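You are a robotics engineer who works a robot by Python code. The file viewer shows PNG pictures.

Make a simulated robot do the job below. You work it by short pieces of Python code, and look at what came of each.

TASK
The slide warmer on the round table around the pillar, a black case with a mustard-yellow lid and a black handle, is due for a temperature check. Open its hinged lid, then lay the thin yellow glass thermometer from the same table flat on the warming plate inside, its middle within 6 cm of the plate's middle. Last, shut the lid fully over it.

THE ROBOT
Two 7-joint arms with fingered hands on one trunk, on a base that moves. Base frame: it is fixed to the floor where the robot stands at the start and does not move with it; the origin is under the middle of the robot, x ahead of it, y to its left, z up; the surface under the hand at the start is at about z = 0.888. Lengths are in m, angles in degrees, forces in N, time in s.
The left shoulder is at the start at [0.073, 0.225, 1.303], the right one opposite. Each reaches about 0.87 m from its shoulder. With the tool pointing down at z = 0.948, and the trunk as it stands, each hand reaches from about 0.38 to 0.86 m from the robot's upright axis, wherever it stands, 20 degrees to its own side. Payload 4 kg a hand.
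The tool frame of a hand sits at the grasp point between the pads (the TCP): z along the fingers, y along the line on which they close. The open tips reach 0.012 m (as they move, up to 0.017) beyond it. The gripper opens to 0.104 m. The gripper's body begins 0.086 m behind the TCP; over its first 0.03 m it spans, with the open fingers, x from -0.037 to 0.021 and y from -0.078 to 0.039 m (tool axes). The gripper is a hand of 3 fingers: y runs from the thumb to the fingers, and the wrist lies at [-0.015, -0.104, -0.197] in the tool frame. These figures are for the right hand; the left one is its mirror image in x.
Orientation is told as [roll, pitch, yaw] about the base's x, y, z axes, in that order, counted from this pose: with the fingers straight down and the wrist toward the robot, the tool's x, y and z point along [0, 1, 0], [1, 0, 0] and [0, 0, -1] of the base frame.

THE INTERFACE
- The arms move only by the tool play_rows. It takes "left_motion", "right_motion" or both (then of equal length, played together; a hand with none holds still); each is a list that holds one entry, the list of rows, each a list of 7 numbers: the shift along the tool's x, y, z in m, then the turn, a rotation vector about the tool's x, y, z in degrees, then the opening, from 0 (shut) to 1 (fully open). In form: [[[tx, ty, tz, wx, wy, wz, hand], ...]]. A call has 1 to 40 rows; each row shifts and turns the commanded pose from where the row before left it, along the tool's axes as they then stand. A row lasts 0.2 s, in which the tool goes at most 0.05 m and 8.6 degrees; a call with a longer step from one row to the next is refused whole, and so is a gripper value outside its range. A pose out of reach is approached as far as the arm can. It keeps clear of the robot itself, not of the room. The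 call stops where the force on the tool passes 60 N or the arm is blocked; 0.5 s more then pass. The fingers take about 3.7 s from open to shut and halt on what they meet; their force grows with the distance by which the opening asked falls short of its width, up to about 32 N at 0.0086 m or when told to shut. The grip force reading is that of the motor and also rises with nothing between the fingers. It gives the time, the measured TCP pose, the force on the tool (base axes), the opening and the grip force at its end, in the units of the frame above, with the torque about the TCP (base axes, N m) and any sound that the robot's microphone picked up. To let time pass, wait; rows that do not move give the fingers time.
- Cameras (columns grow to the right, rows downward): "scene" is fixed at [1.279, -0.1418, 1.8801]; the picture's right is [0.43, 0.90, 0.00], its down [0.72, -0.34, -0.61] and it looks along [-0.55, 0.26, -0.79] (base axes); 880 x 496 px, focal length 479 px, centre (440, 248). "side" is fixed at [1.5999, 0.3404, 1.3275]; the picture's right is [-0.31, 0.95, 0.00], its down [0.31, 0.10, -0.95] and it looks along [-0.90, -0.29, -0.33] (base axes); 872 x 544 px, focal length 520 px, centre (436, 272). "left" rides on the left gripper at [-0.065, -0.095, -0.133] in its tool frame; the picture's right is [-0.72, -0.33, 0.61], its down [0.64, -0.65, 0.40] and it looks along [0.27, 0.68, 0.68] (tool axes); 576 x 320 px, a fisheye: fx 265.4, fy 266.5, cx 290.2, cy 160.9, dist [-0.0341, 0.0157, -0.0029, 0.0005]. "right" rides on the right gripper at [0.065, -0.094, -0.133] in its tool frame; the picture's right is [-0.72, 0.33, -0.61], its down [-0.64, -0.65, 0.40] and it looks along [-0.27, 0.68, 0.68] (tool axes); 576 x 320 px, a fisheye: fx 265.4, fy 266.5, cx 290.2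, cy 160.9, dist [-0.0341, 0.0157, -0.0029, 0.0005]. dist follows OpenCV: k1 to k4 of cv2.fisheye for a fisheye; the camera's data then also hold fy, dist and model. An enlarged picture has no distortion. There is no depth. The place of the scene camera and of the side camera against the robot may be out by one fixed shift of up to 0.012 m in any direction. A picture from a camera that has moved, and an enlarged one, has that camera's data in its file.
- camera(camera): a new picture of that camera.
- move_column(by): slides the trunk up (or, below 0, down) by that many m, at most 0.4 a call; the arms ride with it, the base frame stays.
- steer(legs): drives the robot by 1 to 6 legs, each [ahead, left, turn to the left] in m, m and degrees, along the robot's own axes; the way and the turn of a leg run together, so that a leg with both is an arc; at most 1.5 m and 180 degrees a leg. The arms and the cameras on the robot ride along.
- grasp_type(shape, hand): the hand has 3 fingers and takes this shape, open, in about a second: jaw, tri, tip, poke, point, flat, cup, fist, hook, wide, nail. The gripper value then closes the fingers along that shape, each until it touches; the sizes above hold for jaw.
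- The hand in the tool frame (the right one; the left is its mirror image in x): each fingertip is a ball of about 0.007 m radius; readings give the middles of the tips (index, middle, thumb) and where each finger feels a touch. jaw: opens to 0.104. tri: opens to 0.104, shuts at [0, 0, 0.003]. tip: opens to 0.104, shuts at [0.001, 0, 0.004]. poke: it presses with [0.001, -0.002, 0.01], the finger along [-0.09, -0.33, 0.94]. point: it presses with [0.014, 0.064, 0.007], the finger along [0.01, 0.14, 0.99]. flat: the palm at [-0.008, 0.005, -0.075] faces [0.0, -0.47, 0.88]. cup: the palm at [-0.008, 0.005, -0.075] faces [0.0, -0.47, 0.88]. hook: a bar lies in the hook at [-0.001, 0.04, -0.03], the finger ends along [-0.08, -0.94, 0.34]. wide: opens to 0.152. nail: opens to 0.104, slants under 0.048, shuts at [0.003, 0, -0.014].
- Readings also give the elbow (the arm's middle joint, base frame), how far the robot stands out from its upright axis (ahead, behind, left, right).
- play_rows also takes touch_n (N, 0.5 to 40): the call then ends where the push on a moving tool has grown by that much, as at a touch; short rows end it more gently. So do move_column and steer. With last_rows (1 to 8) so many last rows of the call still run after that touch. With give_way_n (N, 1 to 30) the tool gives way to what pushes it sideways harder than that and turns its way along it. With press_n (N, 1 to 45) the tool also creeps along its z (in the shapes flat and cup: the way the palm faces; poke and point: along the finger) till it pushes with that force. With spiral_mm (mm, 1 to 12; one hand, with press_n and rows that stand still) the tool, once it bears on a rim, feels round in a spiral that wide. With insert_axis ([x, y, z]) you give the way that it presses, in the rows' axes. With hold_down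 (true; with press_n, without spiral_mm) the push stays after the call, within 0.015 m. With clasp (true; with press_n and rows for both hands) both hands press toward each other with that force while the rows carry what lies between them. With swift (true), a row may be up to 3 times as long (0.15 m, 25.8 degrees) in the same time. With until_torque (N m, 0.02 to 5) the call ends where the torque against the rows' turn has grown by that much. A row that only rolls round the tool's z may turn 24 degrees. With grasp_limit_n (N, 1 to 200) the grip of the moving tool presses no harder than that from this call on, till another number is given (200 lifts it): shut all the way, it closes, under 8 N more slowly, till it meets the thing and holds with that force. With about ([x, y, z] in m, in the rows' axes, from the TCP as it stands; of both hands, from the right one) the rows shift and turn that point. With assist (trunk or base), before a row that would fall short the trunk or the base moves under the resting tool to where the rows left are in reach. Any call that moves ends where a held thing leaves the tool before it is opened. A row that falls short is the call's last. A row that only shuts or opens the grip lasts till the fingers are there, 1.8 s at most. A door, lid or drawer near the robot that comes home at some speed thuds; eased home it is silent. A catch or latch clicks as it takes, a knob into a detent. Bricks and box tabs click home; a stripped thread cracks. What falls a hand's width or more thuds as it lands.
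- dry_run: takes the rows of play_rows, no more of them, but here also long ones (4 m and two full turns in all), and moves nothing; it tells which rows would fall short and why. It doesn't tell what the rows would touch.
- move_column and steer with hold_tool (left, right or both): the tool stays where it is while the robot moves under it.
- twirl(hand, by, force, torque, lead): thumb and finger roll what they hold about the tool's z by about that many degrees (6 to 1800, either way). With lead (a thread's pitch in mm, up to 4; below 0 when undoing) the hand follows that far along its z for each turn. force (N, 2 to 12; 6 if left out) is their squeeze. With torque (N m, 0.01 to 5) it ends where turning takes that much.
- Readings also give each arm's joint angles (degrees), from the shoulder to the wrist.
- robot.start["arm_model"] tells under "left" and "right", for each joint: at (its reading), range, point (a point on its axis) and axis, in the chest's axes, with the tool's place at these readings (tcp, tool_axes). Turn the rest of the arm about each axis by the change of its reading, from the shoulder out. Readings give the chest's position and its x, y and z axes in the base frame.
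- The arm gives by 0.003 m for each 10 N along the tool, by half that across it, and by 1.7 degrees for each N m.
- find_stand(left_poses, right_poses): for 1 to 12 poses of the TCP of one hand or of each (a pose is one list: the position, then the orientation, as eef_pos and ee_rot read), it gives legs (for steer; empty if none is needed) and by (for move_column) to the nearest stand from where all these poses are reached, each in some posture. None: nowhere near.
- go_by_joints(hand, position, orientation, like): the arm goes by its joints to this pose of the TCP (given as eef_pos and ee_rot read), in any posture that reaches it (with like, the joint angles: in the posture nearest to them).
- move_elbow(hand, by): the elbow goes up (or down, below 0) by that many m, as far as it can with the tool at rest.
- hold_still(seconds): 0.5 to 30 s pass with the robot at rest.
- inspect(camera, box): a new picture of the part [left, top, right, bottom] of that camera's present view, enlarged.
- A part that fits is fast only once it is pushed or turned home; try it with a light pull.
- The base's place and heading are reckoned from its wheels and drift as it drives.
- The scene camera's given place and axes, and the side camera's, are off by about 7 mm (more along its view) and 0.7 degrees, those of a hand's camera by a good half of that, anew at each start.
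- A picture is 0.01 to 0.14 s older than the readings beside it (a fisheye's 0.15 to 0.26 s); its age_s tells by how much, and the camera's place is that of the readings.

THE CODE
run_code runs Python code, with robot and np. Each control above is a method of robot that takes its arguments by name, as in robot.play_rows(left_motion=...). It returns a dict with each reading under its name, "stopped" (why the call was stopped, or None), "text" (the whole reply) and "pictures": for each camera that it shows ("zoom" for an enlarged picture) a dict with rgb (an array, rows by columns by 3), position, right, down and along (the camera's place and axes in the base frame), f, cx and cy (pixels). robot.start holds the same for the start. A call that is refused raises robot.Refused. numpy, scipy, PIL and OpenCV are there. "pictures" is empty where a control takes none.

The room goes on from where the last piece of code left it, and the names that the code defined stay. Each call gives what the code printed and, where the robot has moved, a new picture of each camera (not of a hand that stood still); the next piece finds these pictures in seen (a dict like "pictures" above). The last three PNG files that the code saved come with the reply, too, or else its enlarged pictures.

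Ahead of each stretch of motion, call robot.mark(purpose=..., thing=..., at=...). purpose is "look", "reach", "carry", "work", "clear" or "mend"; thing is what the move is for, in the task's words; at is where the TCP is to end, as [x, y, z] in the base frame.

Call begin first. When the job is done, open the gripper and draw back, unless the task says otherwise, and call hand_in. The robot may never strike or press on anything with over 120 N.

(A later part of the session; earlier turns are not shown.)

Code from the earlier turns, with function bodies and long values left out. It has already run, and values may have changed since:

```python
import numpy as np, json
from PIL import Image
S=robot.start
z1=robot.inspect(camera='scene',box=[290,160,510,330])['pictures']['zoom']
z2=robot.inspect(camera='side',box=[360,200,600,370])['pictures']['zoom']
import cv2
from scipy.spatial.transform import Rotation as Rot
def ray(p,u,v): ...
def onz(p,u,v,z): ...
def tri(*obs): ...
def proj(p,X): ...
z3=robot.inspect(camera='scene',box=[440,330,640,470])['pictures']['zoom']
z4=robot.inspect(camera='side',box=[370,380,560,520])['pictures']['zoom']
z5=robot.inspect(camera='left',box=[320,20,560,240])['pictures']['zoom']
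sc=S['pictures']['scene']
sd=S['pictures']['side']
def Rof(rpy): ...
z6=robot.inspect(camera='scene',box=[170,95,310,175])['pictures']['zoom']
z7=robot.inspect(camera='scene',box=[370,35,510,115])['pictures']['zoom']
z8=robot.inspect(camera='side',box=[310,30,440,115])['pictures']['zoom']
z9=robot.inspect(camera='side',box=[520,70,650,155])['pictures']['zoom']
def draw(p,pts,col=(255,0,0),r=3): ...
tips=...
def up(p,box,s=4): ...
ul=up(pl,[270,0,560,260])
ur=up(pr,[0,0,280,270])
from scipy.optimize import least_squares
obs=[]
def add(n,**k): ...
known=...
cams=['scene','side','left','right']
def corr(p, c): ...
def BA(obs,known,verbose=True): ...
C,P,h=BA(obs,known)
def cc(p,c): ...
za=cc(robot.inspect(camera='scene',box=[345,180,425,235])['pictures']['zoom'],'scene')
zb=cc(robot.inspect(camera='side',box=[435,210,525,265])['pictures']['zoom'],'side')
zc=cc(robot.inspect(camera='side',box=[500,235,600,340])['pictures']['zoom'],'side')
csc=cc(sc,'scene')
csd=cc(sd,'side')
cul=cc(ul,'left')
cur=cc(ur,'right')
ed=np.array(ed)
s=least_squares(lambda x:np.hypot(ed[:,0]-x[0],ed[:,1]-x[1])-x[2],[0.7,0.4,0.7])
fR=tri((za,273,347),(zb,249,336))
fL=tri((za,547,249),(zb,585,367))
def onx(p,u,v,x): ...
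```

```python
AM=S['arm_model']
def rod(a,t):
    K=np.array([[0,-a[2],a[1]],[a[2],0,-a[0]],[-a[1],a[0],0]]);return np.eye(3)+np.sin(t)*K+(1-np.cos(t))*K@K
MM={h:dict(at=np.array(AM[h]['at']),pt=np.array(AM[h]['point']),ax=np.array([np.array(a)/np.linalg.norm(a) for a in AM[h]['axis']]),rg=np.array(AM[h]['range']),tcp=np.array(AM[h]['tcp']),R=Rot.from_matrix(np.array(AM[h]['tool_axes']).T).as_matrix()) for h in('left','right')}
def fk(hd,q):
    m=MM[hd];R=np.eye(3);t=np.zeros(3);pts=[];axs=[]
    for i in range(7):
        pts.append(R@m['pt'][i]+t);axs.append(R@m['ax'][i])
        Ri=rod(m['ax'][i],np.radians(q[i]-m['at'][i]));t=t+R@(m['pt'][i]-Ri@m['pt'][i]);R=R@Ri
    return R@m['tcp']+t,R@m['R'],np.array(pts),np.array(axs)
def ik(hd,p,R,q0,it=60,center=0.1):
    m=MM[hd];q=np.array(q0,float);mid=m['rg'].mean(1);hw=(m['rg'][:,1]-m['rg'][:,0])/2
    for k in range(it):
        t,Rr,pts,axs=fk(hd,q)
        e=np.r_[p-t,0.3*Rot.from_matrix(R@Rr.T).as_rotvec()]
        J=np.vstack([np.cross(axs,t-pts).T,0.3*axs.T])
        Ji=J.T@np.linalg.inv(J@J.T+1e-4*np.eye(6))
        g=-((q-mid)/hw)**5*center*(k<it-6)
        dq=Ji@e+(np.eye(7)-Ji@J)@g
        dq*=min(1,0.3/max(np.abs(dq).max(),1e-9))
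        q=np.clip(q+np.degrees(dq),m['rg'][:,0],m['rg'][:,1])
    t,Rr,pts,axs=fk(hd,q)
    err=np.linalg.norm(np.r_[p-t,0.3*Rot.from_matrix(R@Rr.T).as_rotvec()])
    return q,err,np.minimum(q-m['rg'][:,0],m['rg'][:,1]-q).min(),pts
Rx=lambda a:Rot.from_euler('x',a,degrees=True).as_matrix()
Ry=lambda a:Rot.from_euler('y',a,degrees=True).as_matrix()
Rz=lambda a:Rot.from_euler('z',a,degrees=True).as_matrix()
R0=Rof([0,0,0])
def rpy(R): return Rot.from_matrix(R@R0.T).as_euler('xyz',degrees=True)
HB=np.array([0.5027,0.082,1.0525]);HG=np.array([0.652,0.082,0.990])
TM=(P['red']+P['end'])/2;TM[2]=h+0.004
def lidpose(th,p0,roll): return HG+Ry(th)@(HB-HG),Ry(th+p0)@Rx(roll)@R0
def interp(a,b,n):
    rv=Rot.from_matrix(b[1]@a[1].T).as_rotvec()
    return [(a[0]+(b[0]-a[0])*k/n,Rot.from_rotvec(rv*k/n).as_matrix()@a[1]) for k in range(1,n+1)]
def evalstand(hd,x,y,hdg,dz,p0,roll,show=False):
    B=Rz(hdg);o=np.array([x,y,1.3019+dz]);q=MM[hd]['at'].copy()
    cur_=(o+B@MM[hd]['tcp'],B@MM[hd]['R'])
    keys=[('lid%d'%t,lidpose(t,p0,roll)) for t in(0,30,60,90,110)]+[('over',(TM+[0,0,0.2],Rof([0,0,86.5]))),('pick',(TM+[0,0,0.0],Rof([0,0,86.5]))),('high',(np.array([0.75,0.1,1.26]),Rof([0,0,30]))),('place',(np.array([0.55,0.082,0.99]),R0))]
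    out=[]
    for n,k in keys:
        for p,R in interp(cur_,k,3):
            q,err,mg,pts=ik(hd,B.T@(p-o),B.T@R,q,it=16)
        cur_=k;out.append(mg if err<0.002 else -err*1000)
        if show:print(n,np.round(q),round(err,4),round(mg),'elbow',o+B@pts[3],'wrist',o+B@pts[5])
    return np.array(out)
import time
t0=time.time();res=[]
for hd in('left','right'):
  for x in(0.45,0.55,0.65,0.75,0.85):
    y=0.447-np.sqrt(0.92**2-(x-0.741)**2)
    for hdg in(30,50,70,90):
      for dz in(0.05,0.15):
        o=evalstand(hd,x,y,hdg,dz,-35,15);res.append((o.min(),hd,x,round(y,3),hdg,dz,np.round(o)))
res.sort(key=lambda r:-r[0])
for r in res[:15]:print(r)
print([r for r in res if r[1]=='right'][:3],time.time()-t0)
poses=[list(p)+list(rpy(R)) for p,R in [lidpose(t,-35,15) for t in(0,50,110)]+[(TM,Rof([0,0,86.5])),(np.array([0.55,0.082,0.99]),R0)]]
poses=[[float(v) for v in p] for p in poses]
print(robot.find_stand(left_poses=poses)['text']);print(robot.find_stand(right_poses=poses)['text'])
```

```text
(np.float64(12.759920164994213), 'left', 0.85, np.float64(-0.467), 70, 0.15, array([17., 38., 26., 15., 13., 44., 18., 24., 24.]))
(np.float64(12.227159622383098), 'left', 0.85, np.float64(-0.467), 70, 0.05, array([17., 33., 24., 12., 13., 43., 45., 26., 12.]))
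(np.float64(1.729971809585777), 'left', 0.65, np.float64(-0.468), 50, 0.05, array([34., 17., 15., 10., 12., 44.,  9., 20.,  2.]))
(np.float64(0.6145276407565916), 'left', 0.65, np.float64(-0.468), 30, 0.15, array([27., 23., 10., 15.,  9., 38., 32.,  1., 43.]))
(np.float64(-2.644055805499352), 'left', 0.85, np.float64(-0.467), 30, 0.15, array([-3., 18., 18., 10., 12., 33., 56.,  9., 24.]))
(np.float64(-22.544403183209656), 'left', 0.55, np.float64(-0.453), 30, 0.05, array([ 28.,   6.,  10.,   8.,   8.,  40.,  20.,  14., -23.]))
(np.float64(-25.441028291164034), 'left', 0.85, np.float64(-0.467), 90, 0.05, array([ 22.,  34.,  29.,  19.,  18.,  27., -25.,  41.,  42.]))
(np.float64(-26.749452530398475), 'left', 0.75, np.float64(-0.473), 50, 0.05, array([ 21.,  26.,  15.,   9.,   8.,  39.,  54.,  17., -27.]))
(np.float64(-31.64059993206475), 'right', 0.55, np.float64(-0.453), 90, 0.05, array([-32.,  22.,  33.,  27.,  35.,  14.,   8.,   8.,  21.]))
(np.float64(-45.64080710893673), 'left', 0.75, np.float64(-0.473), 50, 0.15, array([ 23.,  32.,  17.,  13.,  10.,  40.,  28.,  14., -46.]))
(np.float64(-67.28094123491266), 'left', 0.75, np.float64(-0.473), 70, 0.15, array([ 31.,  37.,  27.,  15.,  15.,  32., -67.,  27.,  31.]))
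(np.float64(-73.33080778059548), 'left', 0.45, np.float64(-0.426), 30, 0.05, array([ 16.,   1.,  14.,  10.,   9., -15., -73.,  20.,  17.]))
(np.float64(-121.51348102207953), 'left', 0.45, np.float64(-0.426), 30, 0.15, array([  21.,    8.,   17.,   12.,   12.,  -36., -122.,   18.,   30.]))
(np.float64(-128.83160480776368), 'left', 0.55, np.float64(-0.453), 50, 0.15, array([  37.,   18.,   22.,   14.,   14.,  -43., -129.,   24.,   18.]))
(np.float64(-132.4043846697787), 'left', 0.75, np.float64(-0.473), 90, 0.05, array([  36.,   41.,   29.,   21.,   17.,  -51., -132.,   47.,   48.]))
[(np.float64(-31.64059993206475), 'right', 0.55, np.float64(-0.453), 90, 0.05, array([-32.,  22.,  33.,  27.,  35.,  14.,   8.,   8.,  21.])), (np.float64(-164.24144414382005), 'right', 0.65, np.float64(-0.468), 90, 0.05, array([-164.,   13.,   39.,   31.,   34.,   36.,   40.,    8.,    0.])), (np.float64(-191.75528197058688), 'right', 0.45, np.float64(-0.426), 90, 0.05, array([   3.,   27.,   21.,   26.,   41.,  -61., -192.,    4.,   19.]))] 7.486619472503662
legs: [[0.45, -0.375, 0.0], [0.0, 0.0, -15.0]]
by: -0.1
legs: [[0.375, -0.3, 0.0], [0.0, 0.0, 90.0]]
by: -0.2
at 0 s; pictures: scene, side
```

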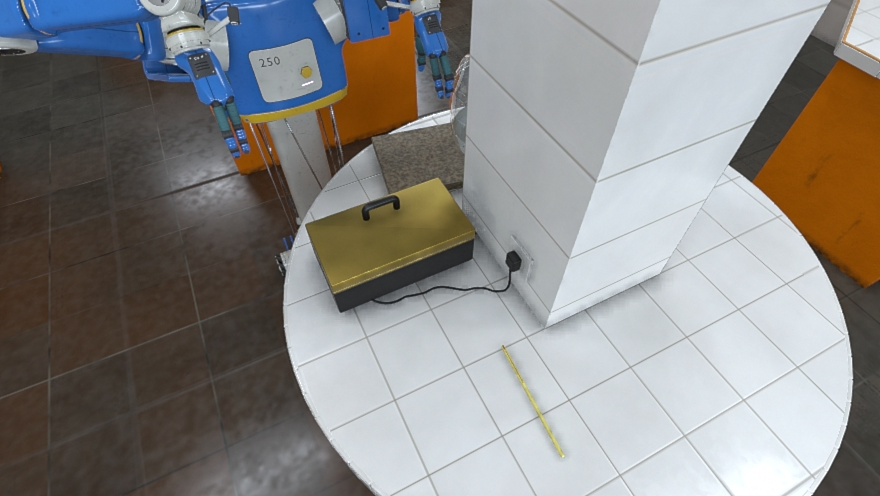

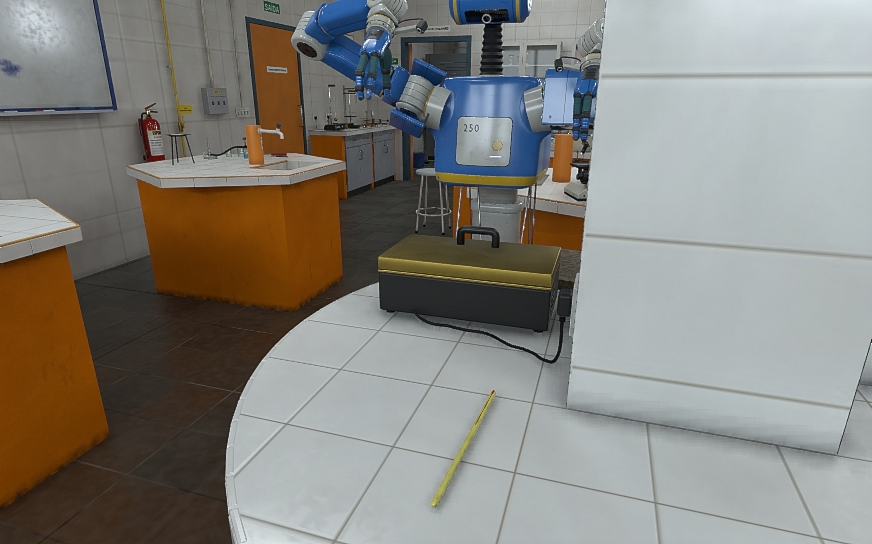

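```python
def evalstand(hd,x,y,hdg,dz,p0,roll,show=False):
    B=Rz(hdg);o=np.array([x,y,1.3019+dz]);q=MM[hd]['at'].copy()
    cur_=(o+B@MM[hd]['tcp'],B@MM[hd]['R'])
    le=lidpose(110,p0,roll)
    keys=[('lid%d'%t,lidpose(t,p0,roll)) for t in(0,30,60,90,110)]+[('back',(le[0]-0.04*le[1][:,2],le[1])),('over',(TM+[0,0,0.1],Rof([0,0,86.5]))),('pick',(TM+[0,0,-0.005],Rof([0,0,86.5]))),('up',(np.array([0.95,0.12,1.15]),Rof([0,0,70]))),('high',(np.array([0.72,0.1,1.25]),Rof([0,0,20]))),('ov2',(np.array([0.55,0.082,1.18]),R0)),('place',(np.array([0.55,0.082,0.985]),R0))]
    out=[]
    for n,k in keys:
        mm=99
        for p,R in interp(cur_,k,6):
            q,err,mg,pts=ik(hd,B.T@(p-o),B.T@R,q,it=14,center=0.3)
            mm=min(mm,mg if err<0.002 else -err*1000)
        cur_=k;out.append(mm if n!='lid0' else (mg if err<0.002 else -err*1000))
        if show:print(n,np.round(q),round(err,4),round(mg),'elbow',o+B@pts[3],'wrist',o+B@pts[5])
    return np.array(out)
res=[]
for x in(0.7,0.78,0.86,0.94):
    y=0.447-np.sqrt(0.92**2-(x-0.741)**2)
    for hdg in(45,60,75,90):
      for dz in(0.0,0.1):
       for roll in (0,15):
        o=evalstand('left',x,y,hdg,dz,-35,roll);res.append((round(o.min()),x,round(float(y),3),hdg,dz,roll,np.round(o)))
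res.sort(key=lambda r:-r[0])
for r in res[:14]:print(r)
print([r for r in res if r[5]==0][:3])
evalstand('left',0.86,-0.465,75,0.1,-35,15,True)
# floor space
print('bench near (side cam)',onz(csd,108,436,0),onz(csd,0,505,0),onz(csd,80,226,0.89))
print('bench far',onz(csd,294,310,0),onz(csd,343,280,0),onz(csd,157,292,0))
cz5=cc(z5,'left');print('left cam bench',onz(cz5,283,241,0),onz(cz5,226,243,0),onz(cz5,423,102,0),'bin',onz(cz5,365,182,0),'other',onz(cz5,527,242,0))
```

```text
(19, 0.78, -0.472, 75, 0.0, 15, array([28., 31., 27., 26., 20., 19., 23., 22., 34., 33., 37., 38.]))
(19, 0.86, -0.465, 75, 0.0, 15, array([19., 23., 27., 24., 21., 21., 25., 42., 35., 27., 26., 33.]))
(19, 0.86, -0.465, 75, 0.1, 15, array([19., 23., 27., 25., 23., 23., 28., 29., 36., 26., 34., 36.]))
(17, 0.7, -0.472, 60, 0.0, 15, array([32., 23., 19., 20., 18., 17., 21., 30., 34., 27., 23., 18.]))
(13, 0.78, -0.472, 75, 0.0, 0, array([19., 23., 29., 23., 15., 13., 18., 22., 34., 33., 37., 38.]))
(12, 0.7, -0.472, 60, 0.0, 0, array([24., 27., 29., 21., 14., 12., 17., 30., 34., 27., 23., 18.]))
(12, 0.86, -0.465, 90, 0.0, 15, array([21., 24., 35., 29., 23., 22., 25., 12., 25., 41., 26., 28.]))
(11, 0.94, -0.451, 90, 0.0, 15, array([11., 15., 32., 28., 23., 24., 27., 34., 37., 33., 20., 23.]))
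(10, 0.86, -0.465, 75, 0.0, 0, array([10., 14., 28., 22., 18., 17., 22., 42., 35., 27., 26., 33.]))
(10, 0.86, -0.465, 90, 0.0, 0, array([10., 14., 28., 24., 17., 15., 19., 12., 25., 41., 26., 28.]))
(10, 0.94, -0.451, 75, 0.0, 15, array([10., 14., 30., 20., 20., 20., 25., 46., 23., 21., 16., 14.]))
(9, 0.86, -0.465, 75, 0.1, 0, array([ 9., 15., 35., 27., 21., 20., 26., 29., 36., 26., 34., 36.]))
(8, 0.94, -0.451, 90, 0.1, 15, array([ 8., 14., 37., 30., 25., 25., 29., 20., 32., 33., 26., 28.]))
(7, 0.94, -0.451, 75, 0.1, 15, array([ 7., 14., 29., 22., 22., 23., 28., 46., 25., 21., 18., 34.]))
[(13, 0.78, -0.472, 75, 0.0, 0, array([19., 23., 29., 23., 15., 13., 18., 22., 34., 33., 37., 38.])), (12, 0.7, -0.472, 60, 0.0, 0, array([24., 27., 29., 21., 14., 12., 17., 30., 34., 27., 23., 18.])), (10, 0.86, -0.465, 75, 0.0, 0, array([10., 14., 28., 22., 18., 17., 22., 42., 35., 27., 26., 33.]))]
lid0 [   1.   47.   22.   61.  115.  -96. -109.] 0.0 19 elbow [ 0.4348 -0.2456  1.1956] wrist [0.3057 0.0455 1.1519]
lid30 [ -8.  63.  14.  99. 102. -76. -82.] 0.0 39 elbow [ 0.3803 -0.2692  1.2642] wrist [0.433  0.0455 1.3034]
lid60 [ 23.  83. -24. 117.  82. -73. -46.] 0.0 27 elbow [ 0.3857 -0.1756  1.3717] wrist [0.619  0.0455 1.3709]
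lid90 [ 76.  64. -84. 113.  72. -88. -19.] 0.0 27 elbow [ 0.5179 -0.0407  1.4272] wrist [0.8139 0.0455 1.3364]
lid110 [  89.   39. -108.   96.   79.  -92.  -13.] 0.0 23 elbow [ 0.6602 -0.0024  1.4394] wrist [0.9226 0.0455 1.2601]
back [  93.   34. -109.   93.   84.  -92.  -11.] 0.0 23 elbow [ 0.6966 -0.0039  1.4503] wrist [0.9599 0.0351 1.2701]
over [ 68.  20. -81.  62.  37. -62.  84.] 0.0 43 elbow [ 0.7241 -0.0294  1.299 ] wrist [1.     0.0947 1.1906]
pick [ 57.   6. -71.  36.  24. -49.  76.] 0.0 29 elbow [ 0.7746 -0.0822  1.2311] wrist [1.     0.0947 1.0856]
up [ 65.  47. -65. 108.  44. -77.  70.] 0.0 36 elbow [ 0.5824 -0.0219  1.3491] wrist [0.9001 0.027  1.3472]
high [ 52.  92. -48. 112. 114. -54. -27.] 0.0 32 elbow [ 0.3979 -0.1568  1.4541] wrist [0.6167 0.0784 1.4472]
ov2 [  7.  85.  -6.  92. 121. -79. -74.] 0.0 36 elbow [ 0.3665 -0.2145  1.377 ] wrist [0.4456 0.097  1.3773]
place [  6.  62. -13.  78. 102. -74. -87.] 0.0 41 elbow [ 0.406  -0.2137  1.254 ] wrist [0.4456 0.097  1.1823]
bench near (side cam) [ 0.2933 -1.508   0.    ] [ 0.7012 -1.5257  0.    ] [ 0.2681 -1.4346  0.89  ]
bench far [-1.1055 -1.5164  0.    ] [-1.7314 -1.486   0.    ] [-1.0845 -2.6265  0.    ]
left cam bench [ 2.3465 -1.5792  0.    ] [ 3.0876 -1.5909  0.    ] [ 2.3684 -2.7061  0.    ] bin [ 2.1492 -2.0547  0.    ] other [ 0.9955 -1.5087  0.    ]
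at 0 s; pictures: none, as the robot has not moved
```

```python
for st in [(0.72,-0.47,62,0.0),(0.76,-0.48,66,0.0),(0.76,-0.48,66,0.1),(0.80,-0.48,68,0.1),(0.84,-0.46,65,0.15),(0.84,-0.45,58,0.18),(0.88,-0.45,68,0.18)]:
    o=evalstand('left',*st,-35,15)
    B=Rz(st[2]);rh=np.array([st[0],st[1],1.3019+st[3]])+B@MM['right']['tcp']
    print(st,np.round(o),'right hand',rh)
    sh=np.array([st[0],st[1],1.3019+st[3]])+B@MM['left']['pt'][1];w=np.array([1.0,0.0947,1.0856])
    d=np.linalg.norm(w-sh);u=(w-sh)/d;r=np.sqrt(max(0,0.3215**2-d*d/4));l=np.cross([0,0,1],u);l/=np.linalg.norm(l);upv=np.cross(u,l)
    print('   pick d',round(d,3),'elbow out',(sh+w)/2+r*l,'45up',(sh+w)/2+r*(l+upv)*0.707)
evalstand('left',0.84,-0.46,65,0.15,-35,15,True)
print(robot.dry_run(left_motion=[[[ -0.1,0,0.0,0,0,0,1]]]))
```

```text
(0.72, -0.47, 62, 0.0) [30. 25. 19. 20. 18. 17. 22. 34. 35. 26. 22. 19.] right hand [ 1.088  -0.1228  1.3395]
   pick d 0.635 elbow out [ 0.7432 -0.0653  1.1944] 45up [ 0.7626 -0.0683  1.2287]
(0.76, -0.48, 66, 0.0) [28. 30. 23. 23. 19. 18. 23. 35. 36. 29. 19. 20.] right hand [ 1.1029 -0.108   1.3395]
   pick d 0.629 elbow out [ 0.745  -0.0682  1.1944] 45up [ 0.7702 -0.0703  1.2383]
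(0.76, -0.48, 66, 0.1) [   28.    31.    23.    23.    22.    21.    26.   -21. -1444. -1170.
 -1312. -1431.] right hand [ 1.1029 -0.108   1.4395]
   pick d 0.67 elbow out [ 0.792  -0.1148  1.2444] 45up [ 0.792  -0.1148  1.2444]
(0.8, -0.48, 68, 0.1) [24. 28. 24. 24. 22. 22. 27. -2. 37. 26. 20. 29.] right hand [ 1.1297 -0.0962  1.4395]
   pick d 0.654 elbow out [ 0.8093 -0.1179  1.2444] 45up [ 0.8093 -0.1179  1.2444]
(0.84, -0.46, 65, 0.15) [18. 23. 22. 21. 23. 23. 29. 33. 32. 20.  8.  5.] right hand [ 1.1893 -0.094   1.4895]
   pick d 0.635 elbow out [ 0.7941 -0.0702  1.2694] 45up [ 0.8191 -0.0639  1.2989]
(0.84, -0.45, 58, 0.18) [ 15.  21.  20.  18.  23.  23.  29.  40.  26.  15.   7. -73.] right hand [ 1.2313 -0.1293  1.5195]
   pick d 0.624 elbow out [ 0.7852 -0.0383  1.2844] 45up [ 0.8248 -0.0266  1.3264]
(0.88, -0.45, 68, 0.18) [13. 19. 25. 22. 23. 24. 30. 31. 30. 20.  7. 10.] right hand [ 1.2097 -0.0662  1.5195]
   pick d 0.636 elbow out [ 0.8129 -0.0751  1.2844] 45up [ 0.8358 -0.0672  1.3097]
lid0 [ -10.   43.   33.   59.  113.  -97. -115.] 0.0 18 elbow [ 0.4455 -0.2333  1.2294] wrist [0.3057 0.0455 1.1519]
lid30 [-24.  52.  28. 102.  97. -76. -86.] 0.0 39 elbow [ 0.396  -0.2729  1.279 ] wrist [0.433  0.0455 1.3034]
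lid60 [ -9.  81.  -1. 122.  75. -68. -44.] 0.0 22 elbow [ 0.3795 -0.1667  1.4015] wrist [0.619  0.0455 1.3709]
lid90 [ 56.  71. -72. 117.  63. -90. -15.] 0.0 25 elbow [ 0.5116 -0.0148  1.4276] wrist [0.8139 0.0455 1.3364]
lid110 [  79.   48. -106.   99.   74.  -92.   -6.] 0.0 23 elbow [0.6628 0.0328 1.449 ] wrist [0.9226 0.0455 1.2601]
back [  83.   42. -108.   96.   79.  -92.   -4.] 0.0 23 elbow [0.7013 0.033  1.4609] wrist [0.9599 0.0351 1.2701]
over [ 58.  28. -78.  65.  30. -62.  89.] 0.0 51 elbow [ 0.7223 -0.0066  1.3166] wrist [1.     0.0947 1.1906]
pick [ 49.  11. -67.  35.  17. -47.  82.] 0.0 33 elbow [ 0.7796 -0.0671  1.2544] wrist [1.     0.0947 1.0856]
up [ 51.  53. -59. 112.  35. -78.  74.] 0.0 32 elbow [ 0.5801 -0.0007  1.3573] wrist [0.9001 0.027  1.3472]
high [ 37. 108. -51. 119. 121. -37. -33.] 0.0 25 elbow [ 0.4047 -0.1402  1.5498] wrist [0.6167 0.0784 1.4472]
ov2 [  51.  113.  -88.  100.  156.  -52. -102.] 0.0 8 elbow [ 0.3958 -0.1634  1.5589] wrist [0.4456 0.097  1.3773]
place [ -8.  71. -18.  79. 117. -58. -95.] 0.0 47 elbow [ 0.3926 -0.1791  1.3379] wrist [0.4456 0.097  1.1823]
{'stopped': None, 'text': 'every row is in reach\nleft fingertips at the last pose, as now bent (base frame): [[0.443, 0.172, 1.255], [0.444, 0.189, 1.254], [0.326, 0.178, 1.256]]', 'every row is in reach': '', 'left fingertips at the last pose, as now bent (base frame)': [[0.443, 0.172, 1.255], [0.444, 0.189, 1.254], [0.326, 0.178, 1.256]], 'pictures': {}}
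at 0 s; pictures: scene, side
```

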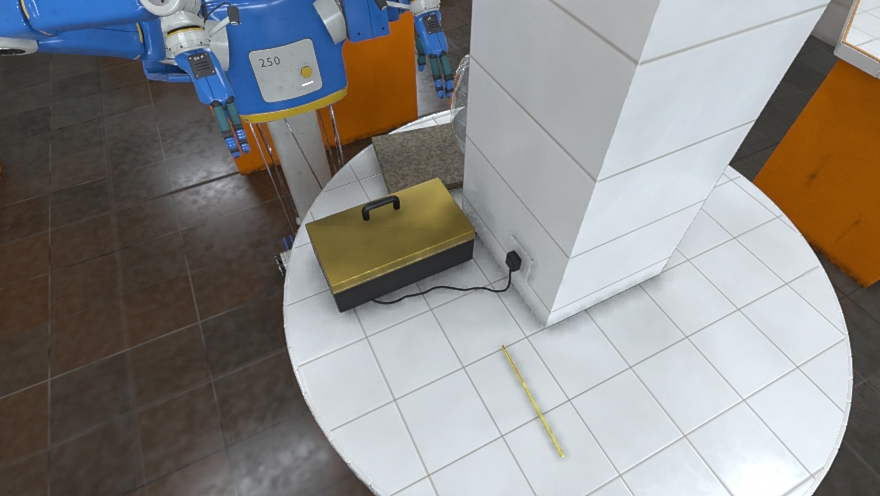

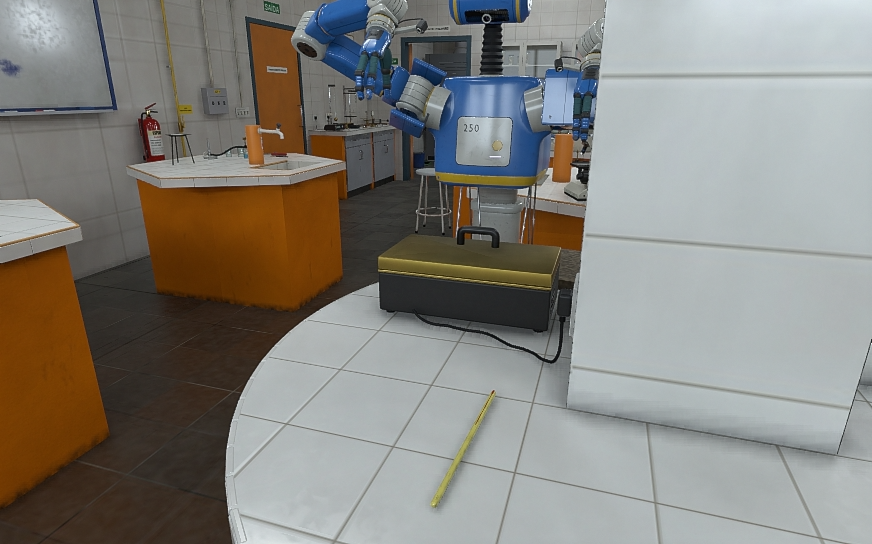

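```python
def arcleg(a,b):
    d=np.array(b[:2])-a[:2];t=np.radians(b[2]-a[2]);L=np.linalg.norm(d)*(1 if abs(t)<1e-6 else (t/2)/np.sin(t/2))
    an=np.arctan2(d[1],d[0])-t/2-np.radians(a[2])
    return [float(L*np.cos(an)),float(L*np.sin(an)),float(b[2]-a[2])]
leg=arcleg(S['robot x, y, heading'],[0.76,-0.48,66]);print(leg)
robot.mark(purpose='reach',thing='handle of the slide warmer lid',at=[0.503,0.082,1.053])
r=robot.steer(legs=[leg]);print(r['text'])
```

```text
[0.3995185131948085, -0.8608361224504388, 66.2]
clock: 9.0
left_eef_pos: [0.6344, -0.0024, 1.2577]
left_ee_rot: [-0.1, 0.1, 59.7]
left_wrist_force: [0.5, -0.2, 0.0]
left_torque: [-0.01, -0.03, -0.02]
left_opening: 0.1036
left_grasp_force: 0.0
left_shape: jaw
left_fingertips: [[-0.0058, 0.0583, 0.0031], [0.0114, 0.0588, 0.0043], [-0.0004, -0.0594, 0.0019]]
left_joint angles: [8.3, 94.8, 27.5, 141.8, 90.5, -86.8, 56.1]
left_elbow: [0.2702, -0.1115, 1.3485]
right_eef_pos: [1.062, -0.1402, 1.3366]
right_ee_rot: [0.0, 0.1, 59.7]
right_wrist_force: [-0.1, 0.3, -0.5]
right_torque: [-0.01, -0.01, 0.0]
right_opening: 0.1033
right_grasp_force: 0.0
right_shape: jaw
right_fingertips: [[0.0057, 0.0582, 0.0029], [-0.0106, 0.0597, 0.0036], [0.0006, -0.0593, 0.0027]]
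right_joint angles: [117.0, 82.2, -80.2, 123.4, -86.9, 80.7, -111.9]
right_elbow: [1.1892, -0.5089, 1.4872]
trunk travel left (down, up): [-0.718, 0.222]
robot x, y, heading: [0.6792, -0.4781, 59.5]
stands out: [0.56, 0.341, 0.611, 0.528]
chest position: [0.6796, -0.4748, 1.3028]
chest axes: [[0.506, 0.8625, -0.0017], [-0.8625, 0.506, -0.0005], [0.0004, 0.0018, 1.0]]
stops so far: 1
stopped in leg 1: the robot was blocked (the scanner: something stands in the base's way); the commanded pose is now the measured one
at 9 s; pictures: scene, right, left, side
```

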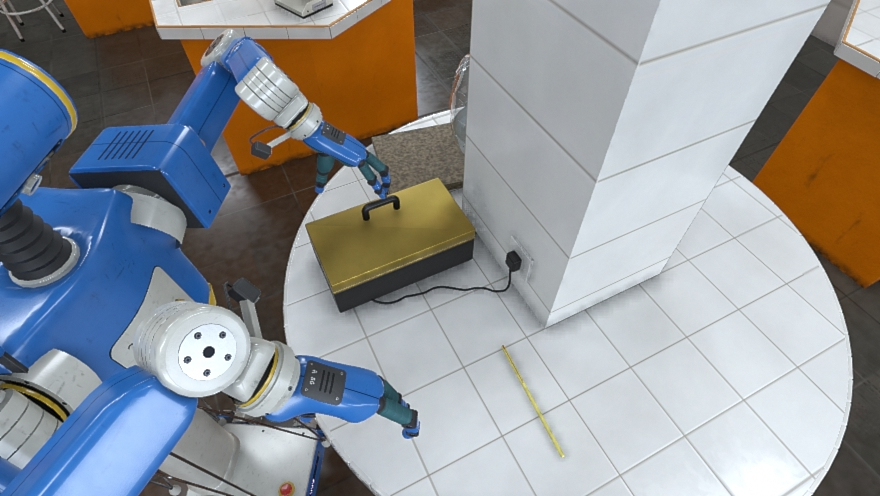

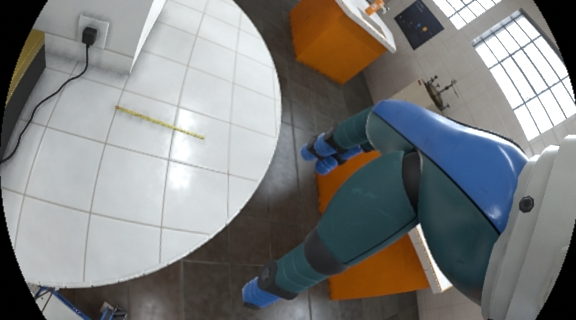

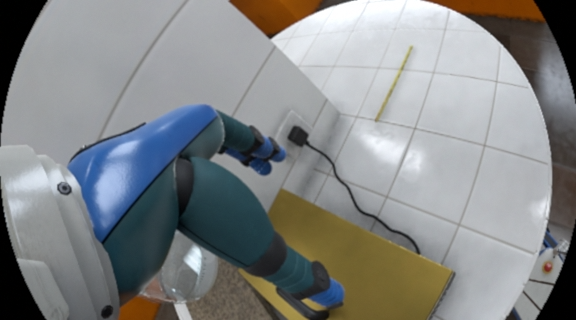

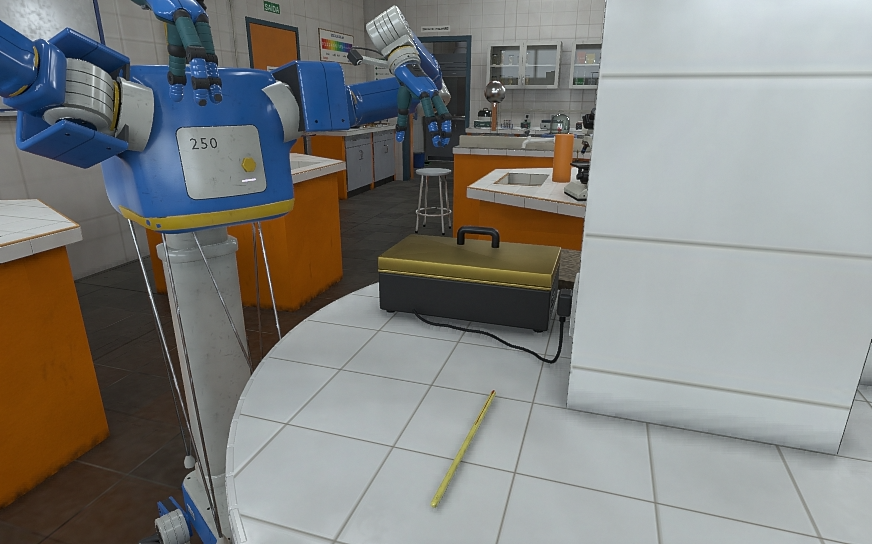

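```python
last=r
pl2=seen['left'];pr2=seen['right'];sc2=seen['scene'];sd2=seen['side']
a=robot.inspect(camera='scene',box=[140,360,400,496])
b=robot.inspect(camera='side',box=[100,320,400,544])
c=robot.inspect(camera='right',box=[20,250,180,320])
```

```text
at 9 s; pictures: 026_zoom.png, 027_zoom.png, 028_zoom.png
```

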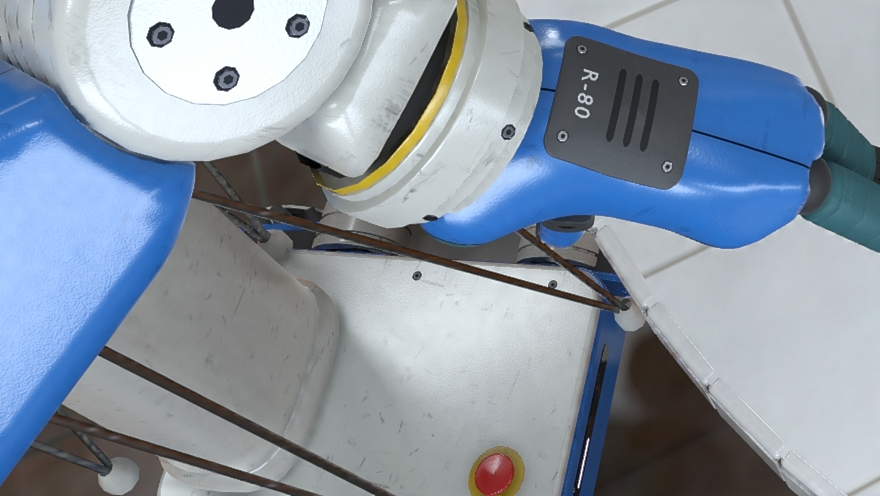

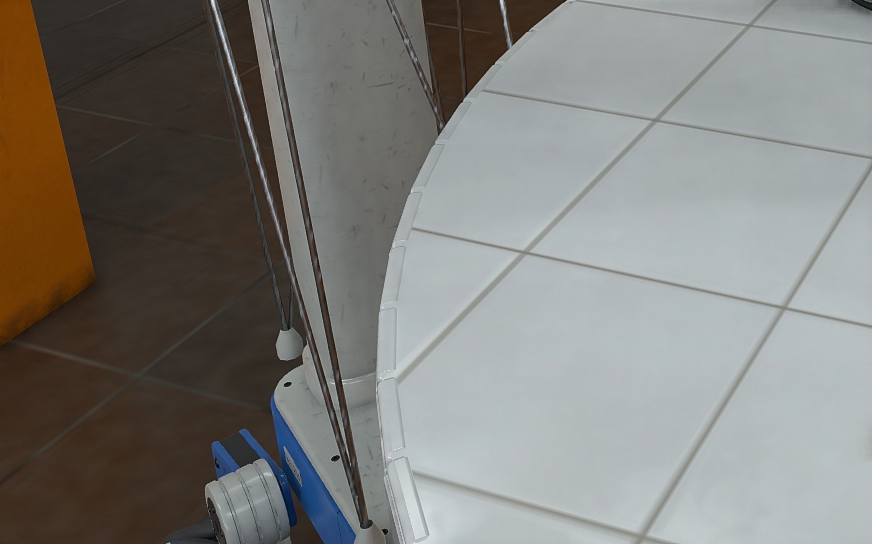

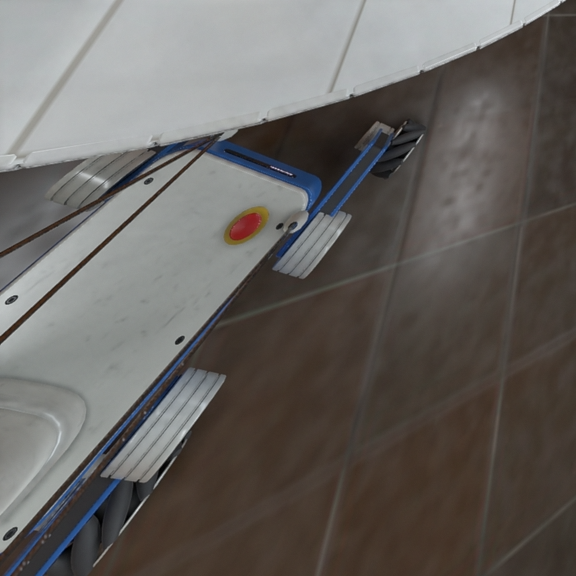

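```python
def gam(im,g=0.45): return (255*(im/255.)**g).astype(np.uint8)
zr=cc(c['pictures']['zoom'],'right')
def torobot(X,st=None):
    st=st or last['robot x, y, heading'];return Rz(-st[2])@(np.array(X)-[st[0],st[1],0])
w=onz(zr,403,145,0.07);print('front right wheel',w,torobot(w)); w=onz(zr,420,122,0.07);print(w,torobot(w))
w=onz(zr,135,510,0.07);print('rear right wheel',w,torobot(w))
a=robot.inspect(camera='scene',box=[240,340,420,496])['pictures']['zoom']
b=robot.inspect(camera='left',box=[515,190,576,310])['pictures']['zoom']
Image.fromarray(gam(a['rgb'])).save('a.png');Image.fromarray(np.hstack([gam(b['rgb']),gam(zr['rgb'])])).save('b.png')
Image.fromarray(cv2.resize(gam(sc['rgb'][200:496,150:500]),None,fx=3,fy=3)).save('c.png')
```

```text
front right wheel [ 0.9938 -0.3681  0.07  ] [ 0.2545 -0.2152  0.07  ]
[ 1.0189 -0.3207  0.07  ] [ 0.308  -0.2128  0.07  ]
rear right wheel [ 0.7591 -0.8168  0.07  ] [-0.2513 -0.2408  0.07  ]
at 9 s; pictures: a.png, b.png, c.png
```

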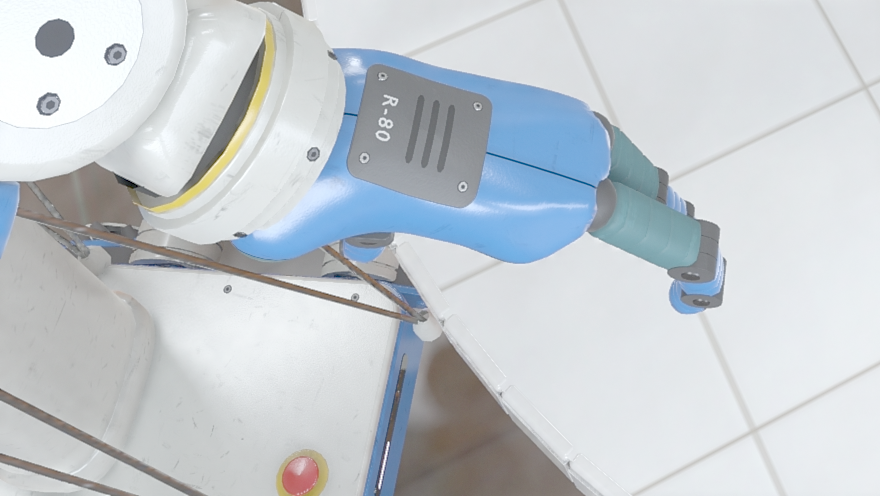

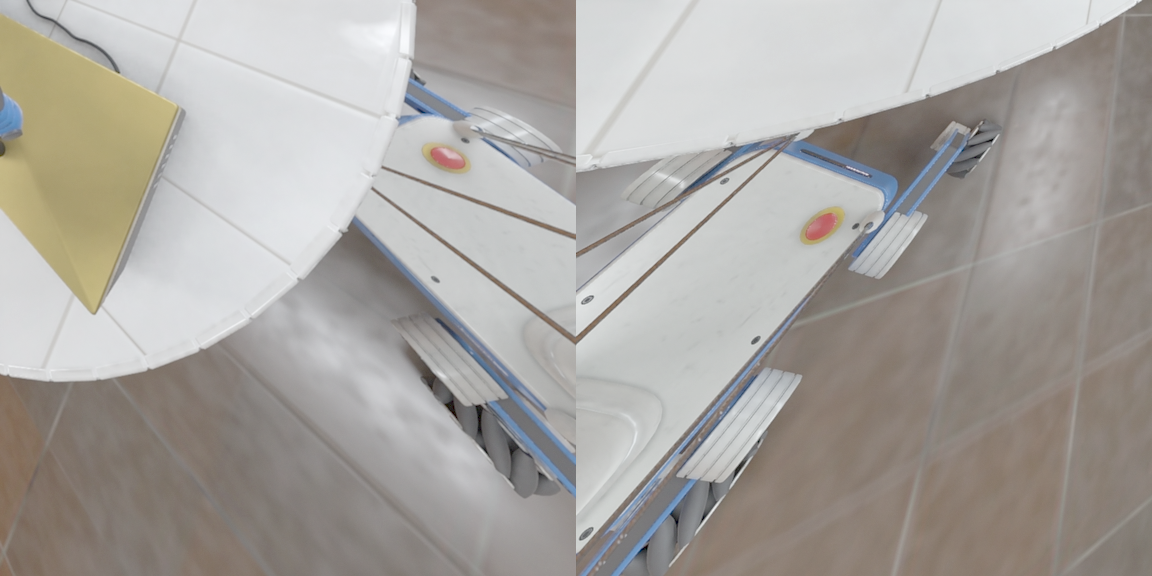

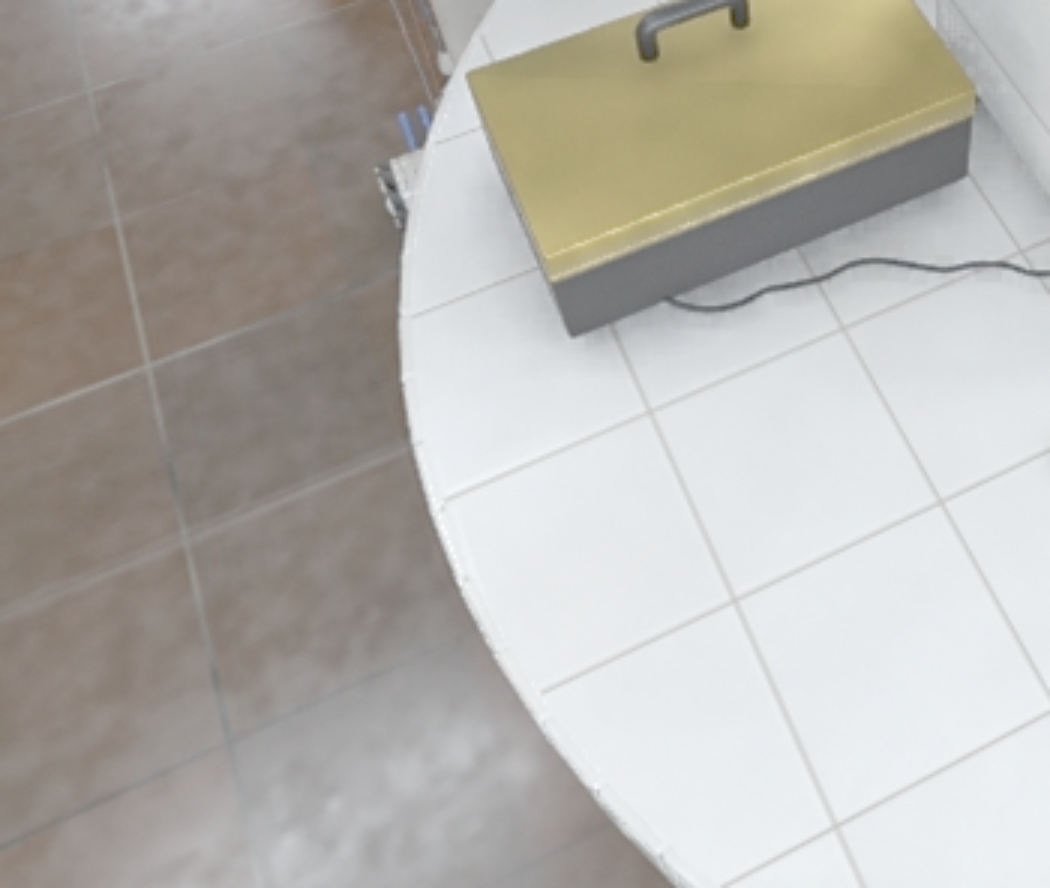

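```python
print(np.round(evalstand('left',0.679,-0.478,59.5,0,-35,15,True)))
def pose(r,hd='left'): return np.array(r[hd+'_eef_pos'],float),Rof(r[hd+'_ee_rot'])
def tipsof(r,hd='left'):
    p,R=pose(r,hd);return [p+R@np.array(t) for t in r[hd+'_fingertips']]
def zoomat(cam,X,w=147):
    p=csc if cam=='scene' else csd;H,W=p['rgb'].shape[:2];u,v=proj(p,X);hh=w*H/W
    l=np.clip(u-w/2,0,W-w);t=np.clip(v-hh/2,0,H-hh)
    return cc(robot.inspect(camera=cam,box=[int(l),int(t),int(l+w),int(t+hh)])['pictures']['zoom'],cam)
tl=tipsof(last);tr=tipsof(last,'right')
q1=zoomat('scene',np.mean(tl,0));q2=zoomat('side',np.mean(tl,0))
Image.fromarray(np.vstack([draw(q1,tl),draw(q2,tl)])).save('a.png')
u1=cc(up(pl2,[250,0,560,320]),'left');u2=cc(up(pr2,[0,0,290,290]),'right')
Image.fromarray(draw(u1,P.values())).save('b.png');Image.fromarray(draw(u2,P.values())).save('c.png')
```

```text
lid0 [-18.  37.  40. 104. 111. -81. -79.] 0.0 34 elbow [ 0.3061 -0.2643  1.0661] wrist [0.3057 0.0455 1.1519]
lid30 [-16.  66.  31. 121.  97. -73. -49.] 0.0 23 elbow [ 0.2447 -0.1875  1.1868] wrist [0.433  0.0455 1.3034]
lid60 [ 43.  88. -31. 123.  89. -81. -21.] 0.0 21 elbow [ 0.3161 -0.0546  1.3315] wrist [0.619  0.0455 1.3709]
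lid90 [ 97.  62. -94. 105.  92. -92. -10.] 0.0 23 elbow [0.5034 0.0155 1.414 ] wrist [0.8139 0.0455 1.3364]
lid110 [ 102.   37. -110.   84.   99.  -98.  -13.] 0.0 17 elbow [0.6377 0.0034 1.4028] wrist [0.9226 0.0455 1.2601]
back [ 103.   31. -110.   77.  102.  -99.  -14.] 0.0 16 elbow [ 0.6709 -0.0103  1.4033] wrist [0.9599 0.0351 1.2701]
over [ 82.  16. -86.  43.  56. -66.  82.] 0.0 39 elbow [ 0.7139 -0.0287  1.2693] wrist [1.     0.0947 1.1906]
pick [ 72.   1. -74.  16.  42. -54.  74.] 0.0058 14 elbow [ 0.7541 -0.0886  1.1994] wrist [0.9952 0.0908 1.0854]
up [ 87.  46. -74.  93.  59. -80.  79.] 0.0 35 elbow [0.5787 0.0262 1.3504] wrist [0.9001 0.027  1.3472]
high [ 75.  94. -58. 114. 108. -60.  -0.] 0.0 30 elbow [ 0.3293 -0.0573  1.3999] wrist [0.6167 0.0784 1.4472]
ov2 [ 66. 118. -73. 113. 141. -58. -62.] 0.0 23 elbow [ 0.262  -0.1616  1.4292] wrist [0.4456 0.097  1.3773]
place [ 41. 103. -75. 109. 141. -34. -79.] 0.0 23 elbow [ 0.2787 -0.1026  1.3709] wrist [0.4456 0.097  1.1823]
[34. 23. 20. 22. 17. 16. 20. -6. 35. 29. 23. 22.]
Traceback (most recent call last):
  File "code14", line 12, in <module>
    Image.fromarray(np.vstack([draw(q1,tl),draw(q2,tl)])).save('a.png')
                    ~~~~~~~~~^^^^^^^^^^^^^^^^^^^^^^^^^^^
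ValueError: all the input array dimensions except for the concatenation axis must match exactly, but along dimension 1, the array at index 0 has size 880 and the array at index 1 has size 872
at 9 s; pictures: 031_zoom.png, 032_zoom.png
```

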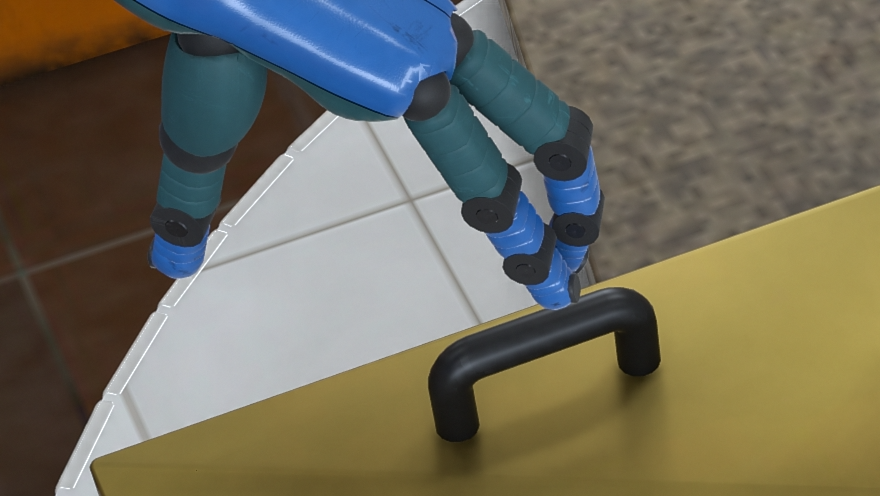

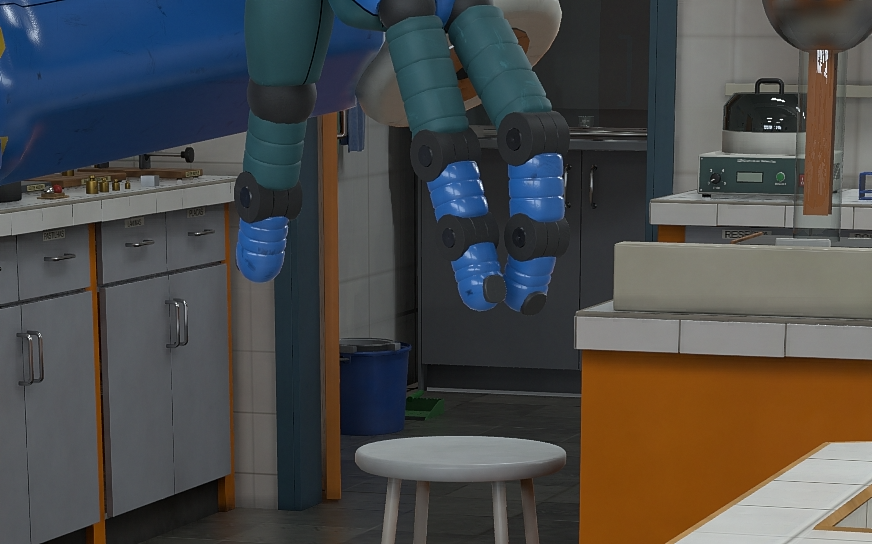

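```python
for i,(a,b) in enumerate([((553,286),(481,287)),((568,253),(527,291)),((177,253),(260,259))]):
    X,e=tri((q1,*a),(q2,*b));print(X,e,X-tl[i])
def stack(ims):
    W=max(i.shape[1] for i in ims);return np.vstack([np.pad(i,((0,0),(0,W-i.shape[1]),(0,0))) for i in ims])
q3=zoomat('scene',np.mean(tr,0));q4=zoomat('side',np.mean(tr,0))
Image.fromarray(stack([draw(q3,tr),draw(q4,tr)])).save('a.png')
u1=cc(up(pl2,[250,0,560,320]),'left');u2=cc(up(pr2,[0,0,290,290]),'right')
Image.fromarray(draw(u1,P.values())).save('b.png');Image.fromarray(draw(u2,P.values())).save('c.png')
```

```text
[0.6717 0.0395 1.2543] [0.0002, 0.0002] [ 0.0029 -0.0055 -0.0002]
[0.6582 0.05   1.2521] [0.0001, 0.0001] [ 0.004  -0.0042 -0.0012]
[ 0.6074 -0.0597  1.2553] [0.0, 0.0] [ 0.0026 -0.0059 -0.0006]
at 9 s; pictures: a.png, b.png, c.png
```

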